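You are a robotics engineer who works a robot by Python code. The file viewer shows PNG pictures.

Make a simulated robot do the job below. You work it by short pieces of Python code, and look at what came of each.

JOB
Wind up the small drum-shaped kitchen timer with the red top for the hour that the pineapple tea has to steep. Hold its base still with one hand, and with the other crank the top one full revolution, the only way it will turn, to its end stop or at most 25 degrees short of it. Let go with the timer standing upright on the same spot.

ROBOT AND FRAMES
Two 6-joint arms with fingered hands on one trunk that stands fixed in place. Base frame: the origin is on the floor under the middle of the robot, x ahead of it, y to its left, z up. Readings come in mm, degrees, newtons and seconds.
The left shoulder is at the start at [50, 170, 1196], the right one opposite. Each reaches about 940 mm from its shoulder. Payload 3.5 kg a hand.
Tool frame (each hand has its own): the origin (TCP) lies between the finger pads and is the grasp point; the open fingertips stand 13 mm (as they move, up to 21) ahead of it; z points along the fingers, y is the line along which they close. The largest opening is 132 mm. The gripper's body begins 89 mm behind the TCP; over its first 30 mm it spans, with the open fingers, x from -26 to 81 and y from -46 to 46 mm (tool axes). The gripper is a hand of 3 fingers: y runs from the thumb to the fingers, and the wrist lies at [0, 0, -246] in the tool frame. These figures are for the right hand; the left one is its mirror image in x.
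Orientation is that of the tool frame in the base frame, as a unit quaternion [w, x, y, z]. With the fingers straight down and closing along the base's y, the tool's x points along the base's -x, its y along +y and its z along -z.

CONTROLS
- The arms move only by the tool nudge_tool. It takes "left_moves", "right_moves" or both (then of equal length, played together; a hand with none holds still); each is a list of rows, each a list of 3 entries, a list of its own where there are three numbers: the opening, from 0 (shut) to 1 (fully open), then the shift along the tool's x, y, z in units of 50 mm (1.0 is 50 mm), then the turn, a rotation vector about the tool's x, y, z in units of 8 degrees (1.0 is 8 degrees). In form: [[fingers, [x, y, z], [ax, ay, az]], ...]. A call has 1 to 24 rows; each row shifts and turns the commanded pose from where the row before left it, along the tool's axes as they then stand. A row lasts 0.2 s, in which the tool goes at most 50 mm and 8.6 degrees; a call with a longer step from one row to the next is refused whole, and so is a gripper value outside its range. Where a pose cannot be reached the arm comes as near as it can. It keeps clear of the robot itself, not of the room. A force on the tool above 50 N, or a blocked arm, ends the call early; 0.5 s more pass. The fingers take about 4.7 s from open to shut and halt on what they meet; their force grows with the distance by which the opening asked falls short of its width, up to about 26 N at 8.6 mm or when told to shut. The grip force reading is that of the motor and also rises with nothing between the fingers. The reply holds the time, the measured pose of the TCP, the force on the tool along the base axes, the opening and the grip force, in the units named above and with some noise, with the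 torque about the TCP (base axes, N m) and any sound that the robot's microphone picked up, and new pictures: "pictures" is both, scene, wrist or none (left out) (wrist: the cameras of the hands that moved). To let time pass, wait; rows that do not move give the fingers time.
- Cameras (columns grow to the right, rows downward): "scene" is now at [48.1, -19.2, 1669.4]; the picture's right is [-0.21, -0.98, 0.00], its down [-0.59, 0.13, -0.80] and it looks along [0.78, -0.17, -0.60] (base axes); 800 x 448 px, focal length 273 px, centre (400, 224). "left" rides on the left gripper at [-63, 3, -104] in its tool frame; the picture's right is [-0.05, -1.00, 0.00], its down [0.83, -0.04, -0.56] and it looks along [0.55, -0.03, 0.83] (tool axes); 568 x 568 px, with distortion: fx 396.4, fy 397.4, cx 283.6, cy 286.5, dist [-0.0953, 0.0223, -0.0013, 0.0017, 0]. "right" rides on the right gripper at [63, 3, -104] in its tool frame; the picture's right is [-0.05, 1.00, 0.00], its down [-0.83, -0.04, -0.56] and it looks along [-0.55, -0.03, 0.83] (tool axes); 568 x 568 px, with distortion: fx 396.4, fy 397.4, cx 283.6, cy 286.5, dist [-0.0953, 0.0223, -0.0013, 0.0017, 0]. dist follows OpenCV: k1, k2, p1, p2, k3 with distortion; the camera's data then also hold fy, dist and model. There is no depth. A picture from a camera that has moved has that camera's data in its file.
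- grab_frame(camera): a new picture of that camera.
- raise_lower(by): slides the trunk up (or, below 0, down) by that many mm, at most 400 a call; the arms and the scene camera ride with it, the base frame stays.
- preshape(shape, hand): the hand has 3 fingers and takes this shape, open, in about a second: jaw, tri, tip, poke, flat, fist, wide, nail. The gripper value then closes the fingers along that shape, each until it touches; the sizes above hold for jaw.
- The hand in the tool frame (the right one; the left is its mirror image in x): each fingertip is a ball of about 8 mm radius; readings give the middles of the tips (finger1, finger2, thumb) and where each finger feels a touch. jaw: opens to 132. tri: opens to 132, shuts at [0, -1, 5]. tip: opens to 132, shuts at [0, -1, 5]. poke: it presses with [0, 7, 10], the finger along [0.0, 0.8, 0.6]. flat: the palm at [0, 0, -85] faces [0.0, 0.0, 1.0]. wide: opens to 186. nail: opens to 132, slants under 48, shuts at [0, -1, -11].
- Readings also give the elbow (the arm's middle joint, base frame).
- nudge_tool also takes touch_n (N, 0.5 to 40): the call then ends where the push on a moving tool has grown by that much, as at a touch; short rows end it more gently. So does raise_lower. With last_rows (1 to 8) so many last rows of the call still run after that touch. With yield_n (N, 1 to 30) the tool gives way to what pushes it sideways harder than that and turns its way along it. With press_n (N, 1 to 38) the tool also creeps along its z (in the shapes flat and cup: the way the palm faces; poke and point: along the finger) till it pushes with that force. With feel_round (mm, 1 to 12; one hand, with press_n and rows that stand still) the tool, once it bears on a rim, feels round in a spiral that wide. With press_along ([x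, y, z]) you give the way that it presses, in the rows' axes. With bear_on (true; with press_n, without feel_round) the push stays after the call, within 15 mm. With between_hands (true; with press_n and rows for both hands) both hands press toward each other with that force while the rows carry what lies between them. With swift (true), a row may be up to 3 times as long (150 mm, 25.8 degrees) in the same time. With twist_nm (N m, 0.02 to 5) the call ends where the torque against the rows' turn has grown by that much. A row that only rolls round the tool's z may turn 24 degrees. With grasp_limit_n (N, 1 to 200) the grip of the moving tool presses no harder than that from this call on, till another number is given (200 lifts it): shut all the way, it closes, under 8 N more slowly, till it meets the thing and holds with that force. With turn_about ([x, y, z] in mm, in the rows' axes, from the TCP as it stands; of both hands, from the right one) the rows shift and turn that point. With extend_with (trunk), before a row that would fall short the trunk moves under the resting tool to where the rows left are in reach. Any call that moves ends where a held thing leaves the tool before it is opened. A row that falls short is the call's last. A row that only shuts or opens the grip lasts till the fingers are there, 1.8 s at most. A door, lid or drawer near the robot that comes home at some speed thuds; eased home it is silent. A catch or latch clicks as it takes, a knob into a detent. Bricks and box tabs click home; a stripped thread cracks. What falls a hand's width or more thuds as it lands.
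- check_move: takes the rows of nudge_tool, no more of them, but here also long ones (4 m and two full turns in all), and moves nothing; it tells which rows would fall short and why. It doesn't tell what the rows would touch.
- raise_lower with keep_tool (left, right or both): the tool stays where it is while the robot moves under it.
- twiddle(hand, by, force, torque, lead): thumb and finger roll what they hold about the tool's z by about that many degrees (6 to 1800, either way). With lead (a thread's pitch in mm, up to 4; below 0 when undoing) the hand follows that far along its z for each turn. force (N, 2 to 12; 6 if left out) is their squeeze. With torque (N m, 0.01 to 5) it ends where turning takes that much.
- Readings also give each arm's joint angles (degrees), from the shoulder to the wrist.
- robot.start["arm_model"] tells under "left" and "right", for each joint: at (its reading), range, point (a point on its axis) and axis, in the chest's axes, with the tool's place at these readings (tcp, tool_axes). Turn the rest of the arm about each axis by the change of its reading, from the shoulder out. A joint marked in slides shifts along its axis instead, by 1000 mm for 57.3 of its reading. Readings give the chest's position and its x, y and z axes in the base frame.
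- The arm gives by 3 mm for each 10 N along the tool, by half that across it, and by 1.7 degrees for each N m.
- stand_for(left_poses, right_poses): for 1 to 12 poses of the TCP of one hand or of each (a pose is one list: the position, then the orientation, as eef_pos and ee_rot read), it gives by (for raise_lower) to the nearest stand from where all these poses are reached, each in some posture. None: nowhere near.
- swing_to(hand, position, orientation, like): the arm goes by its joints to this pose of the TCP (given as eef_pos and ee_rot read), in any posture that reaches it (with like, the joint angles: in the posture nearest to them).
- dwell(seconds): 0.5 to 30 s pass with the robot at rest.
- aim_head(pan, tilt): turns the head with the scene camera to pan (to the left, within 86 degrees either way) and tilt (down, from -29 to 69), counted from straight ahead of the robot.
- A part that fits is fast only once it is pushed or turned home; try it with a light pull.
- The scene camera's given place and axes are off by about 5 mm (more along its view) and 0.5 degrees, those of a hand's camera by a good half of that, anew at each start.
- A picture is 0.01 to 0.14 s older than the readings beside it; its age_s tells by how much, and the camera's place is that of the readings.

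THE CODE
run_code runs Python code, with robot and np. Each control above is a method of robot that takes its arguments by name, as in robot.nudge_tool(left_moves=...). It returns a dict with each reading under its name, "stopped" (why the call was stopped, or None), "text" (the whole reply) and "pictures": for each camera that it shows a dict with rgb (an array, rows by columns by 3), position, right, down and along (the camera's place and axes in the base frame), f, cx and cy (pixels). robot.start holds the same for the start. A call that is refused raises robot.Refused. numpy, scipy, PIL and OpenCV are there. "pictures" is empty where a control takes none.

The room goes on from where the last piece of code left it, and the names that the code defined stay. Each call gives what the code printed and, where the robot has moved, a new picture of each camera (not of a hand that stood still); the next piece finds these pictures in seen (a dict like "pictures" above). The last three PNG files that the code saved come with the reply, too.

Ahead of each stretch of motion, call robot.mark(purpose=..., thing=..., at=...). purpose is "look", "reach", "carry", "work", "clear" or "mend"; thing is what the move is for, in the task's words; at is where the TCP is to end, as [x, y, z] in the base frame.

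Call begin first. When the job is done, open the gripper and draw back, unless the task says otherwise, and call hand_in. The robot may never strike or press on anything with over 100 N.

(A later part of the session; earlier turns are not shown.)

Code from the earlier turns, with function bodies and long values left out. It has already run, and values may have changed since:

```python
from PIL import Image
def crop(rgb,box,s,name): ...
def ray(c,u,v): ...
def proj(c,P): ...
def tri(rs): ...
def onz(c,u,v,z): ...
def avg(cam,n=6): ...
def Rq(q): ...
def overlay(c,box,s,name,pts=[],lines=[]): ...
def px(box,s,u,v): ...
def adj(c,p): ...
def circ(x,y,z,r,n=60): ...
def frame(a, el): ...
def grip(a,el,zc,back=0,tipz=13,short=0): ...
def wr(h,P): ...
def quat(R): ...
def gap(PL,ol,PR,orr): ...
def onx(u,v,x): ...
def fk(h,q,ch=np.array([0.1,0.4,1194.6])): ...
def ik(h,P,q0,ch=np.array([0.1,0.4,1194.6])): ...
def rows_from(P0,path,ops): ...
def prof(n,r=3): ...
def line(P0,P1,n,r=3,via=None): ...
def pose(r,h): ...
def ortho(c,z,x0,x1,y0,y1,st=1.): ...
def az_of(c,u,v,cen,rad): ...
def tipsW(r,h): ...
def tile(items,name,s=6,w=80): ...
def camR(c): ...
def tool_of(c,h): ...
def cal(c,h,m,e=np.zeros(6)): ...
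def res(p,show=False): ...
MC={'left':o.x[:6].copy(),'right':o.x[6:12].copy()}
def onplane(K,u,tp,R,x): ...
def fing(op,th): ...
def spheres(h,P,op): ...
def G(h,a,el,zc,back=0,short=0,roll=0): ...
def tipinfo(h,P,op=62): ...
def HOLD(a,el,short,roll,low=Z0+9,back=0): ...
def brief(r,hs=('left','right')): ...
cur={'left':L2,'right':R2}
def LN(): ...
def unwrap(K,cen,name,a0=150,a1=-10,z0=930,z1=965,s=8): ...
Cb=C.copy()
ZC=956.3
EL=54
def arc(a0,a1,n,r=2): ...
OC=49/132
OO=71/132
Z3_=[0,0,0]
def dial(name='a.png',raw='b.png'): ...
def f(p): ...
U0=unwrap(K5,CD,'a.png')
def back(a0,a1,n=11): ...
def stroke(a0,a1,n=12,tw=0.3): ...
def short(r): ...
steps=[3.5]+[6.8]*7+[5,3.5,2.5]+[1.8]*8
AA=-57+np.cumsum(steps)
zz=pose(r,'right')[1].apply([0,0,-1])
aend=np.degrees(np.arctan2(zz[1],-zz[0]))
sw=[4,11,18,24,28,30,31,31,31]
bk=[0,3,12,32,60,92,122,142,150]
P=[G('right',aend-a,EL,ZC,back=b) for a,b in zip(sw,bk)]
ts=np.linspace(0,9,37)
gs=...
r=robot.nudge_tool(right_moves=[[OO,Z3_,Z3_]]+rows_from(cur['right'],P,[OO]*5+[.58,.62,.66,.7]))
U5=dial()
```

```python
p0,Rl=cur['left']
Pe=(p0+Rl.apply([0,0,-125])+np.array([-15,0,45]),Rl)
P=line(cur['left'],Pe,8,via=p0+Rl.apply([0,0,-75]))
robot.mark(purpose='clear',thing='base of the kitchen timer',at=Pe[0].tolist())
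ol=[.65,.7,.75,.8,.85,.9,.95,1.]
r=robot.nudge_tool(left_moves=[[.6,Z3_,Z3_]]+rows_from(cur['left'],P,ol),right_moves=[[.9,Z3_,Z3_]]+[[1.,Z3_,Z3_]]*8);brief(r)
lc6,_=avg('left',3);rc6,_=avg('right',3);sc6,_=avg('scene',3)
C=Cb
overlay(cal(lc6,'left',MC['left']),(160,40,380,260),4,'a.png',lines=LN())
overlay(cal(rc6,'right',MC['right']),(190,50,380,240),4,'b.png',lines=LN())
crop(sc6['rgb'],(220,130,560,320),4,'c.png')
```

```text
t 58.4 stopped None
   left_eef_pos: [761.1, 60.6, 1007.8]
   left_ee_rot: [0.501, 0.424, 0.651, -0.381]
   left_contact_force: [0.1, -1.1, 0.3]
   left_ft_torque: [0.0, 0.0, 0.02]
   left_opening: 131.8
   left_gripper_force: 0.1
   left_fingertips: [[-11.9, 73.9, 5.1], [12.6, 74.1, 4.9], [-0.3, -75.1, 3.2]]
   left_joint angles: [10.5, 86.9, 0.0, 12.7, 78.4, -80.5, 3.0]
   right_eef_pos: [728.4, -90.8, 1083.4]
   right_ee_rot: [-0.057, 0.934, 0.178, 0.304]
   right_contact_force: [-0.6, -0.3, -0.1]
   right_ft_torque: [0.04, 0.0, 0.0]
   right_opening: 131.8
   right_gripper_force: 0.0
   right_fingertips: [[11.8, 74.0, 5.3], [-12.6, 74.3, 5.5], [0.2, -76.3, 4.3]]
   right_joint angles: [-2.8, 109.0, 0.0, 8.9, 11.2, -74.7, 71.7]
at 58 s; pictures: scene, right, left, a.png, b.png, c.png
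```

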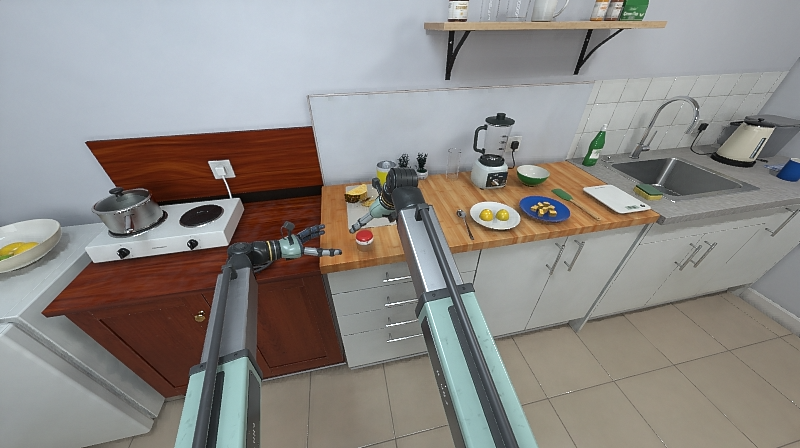

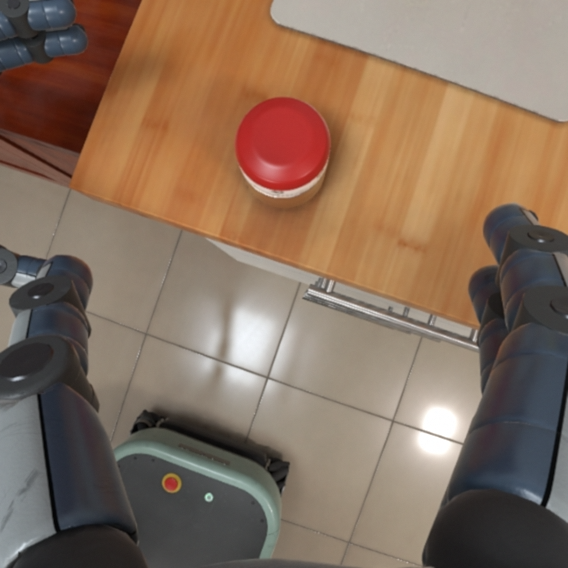

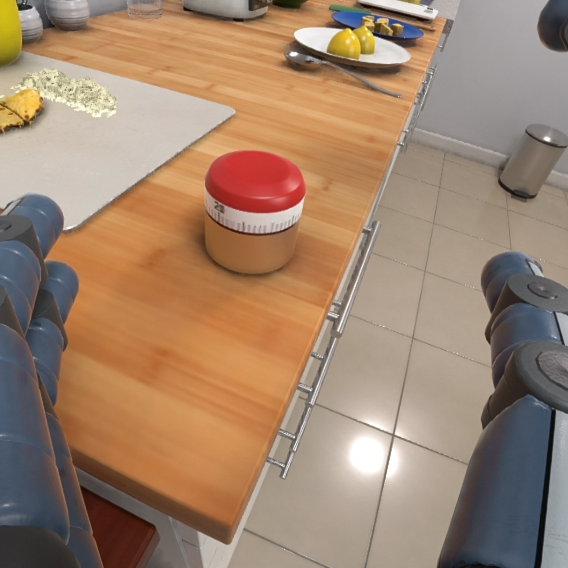

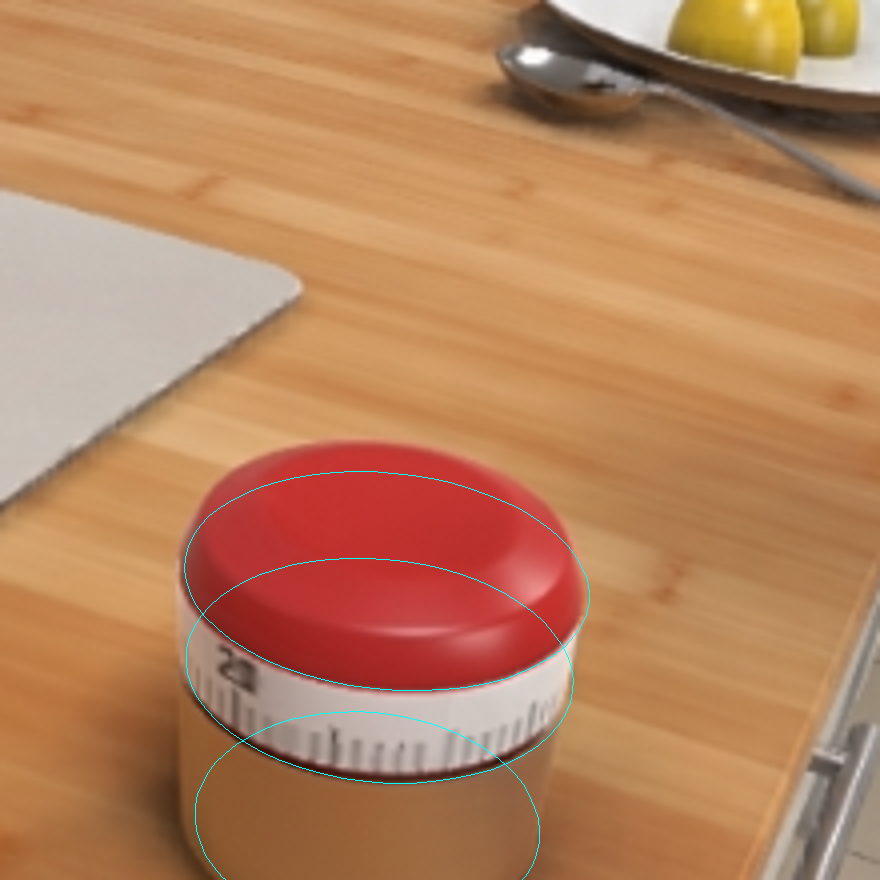

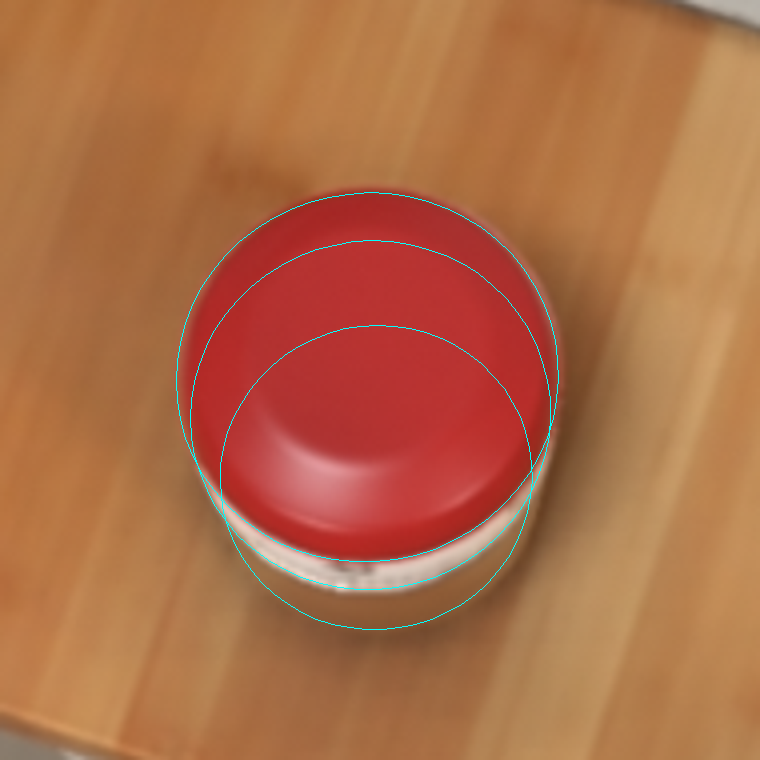

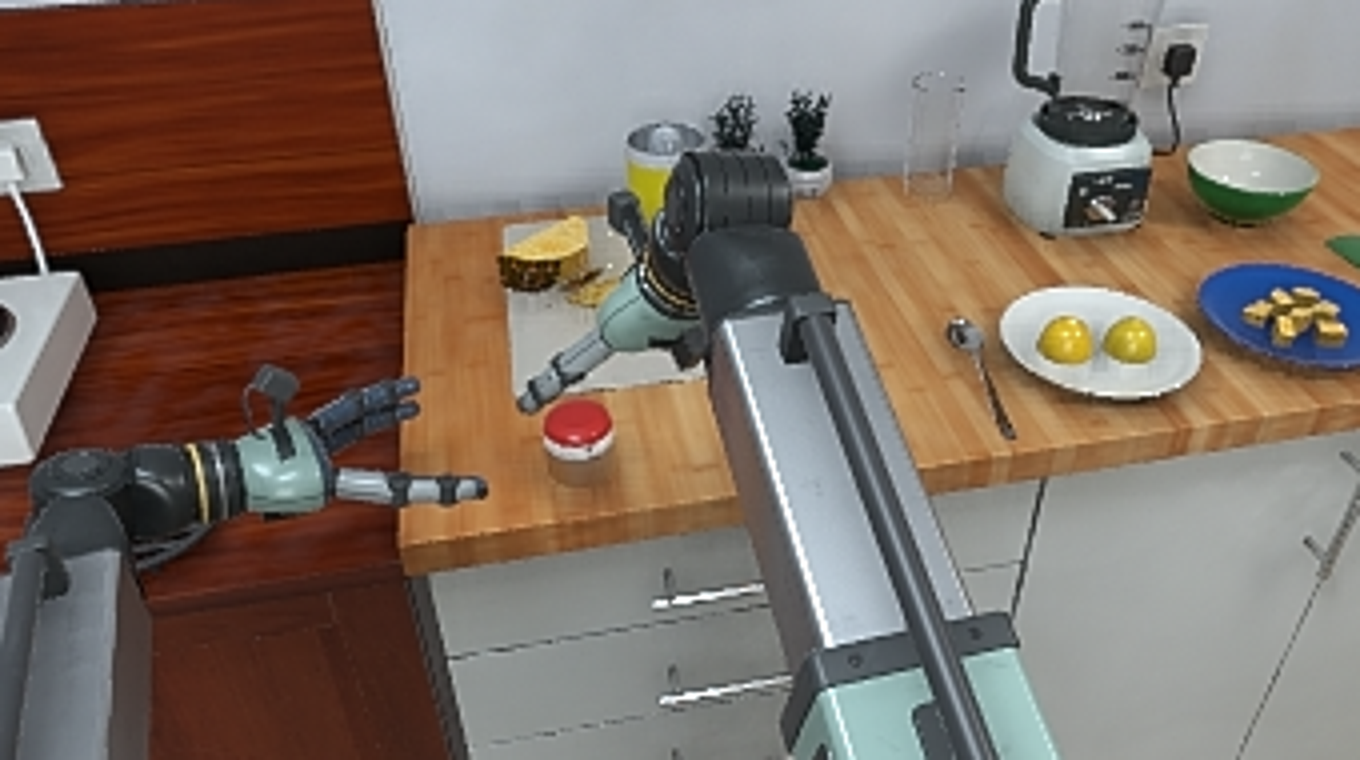

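Request:
hand_in()

```text
Handed in.
```

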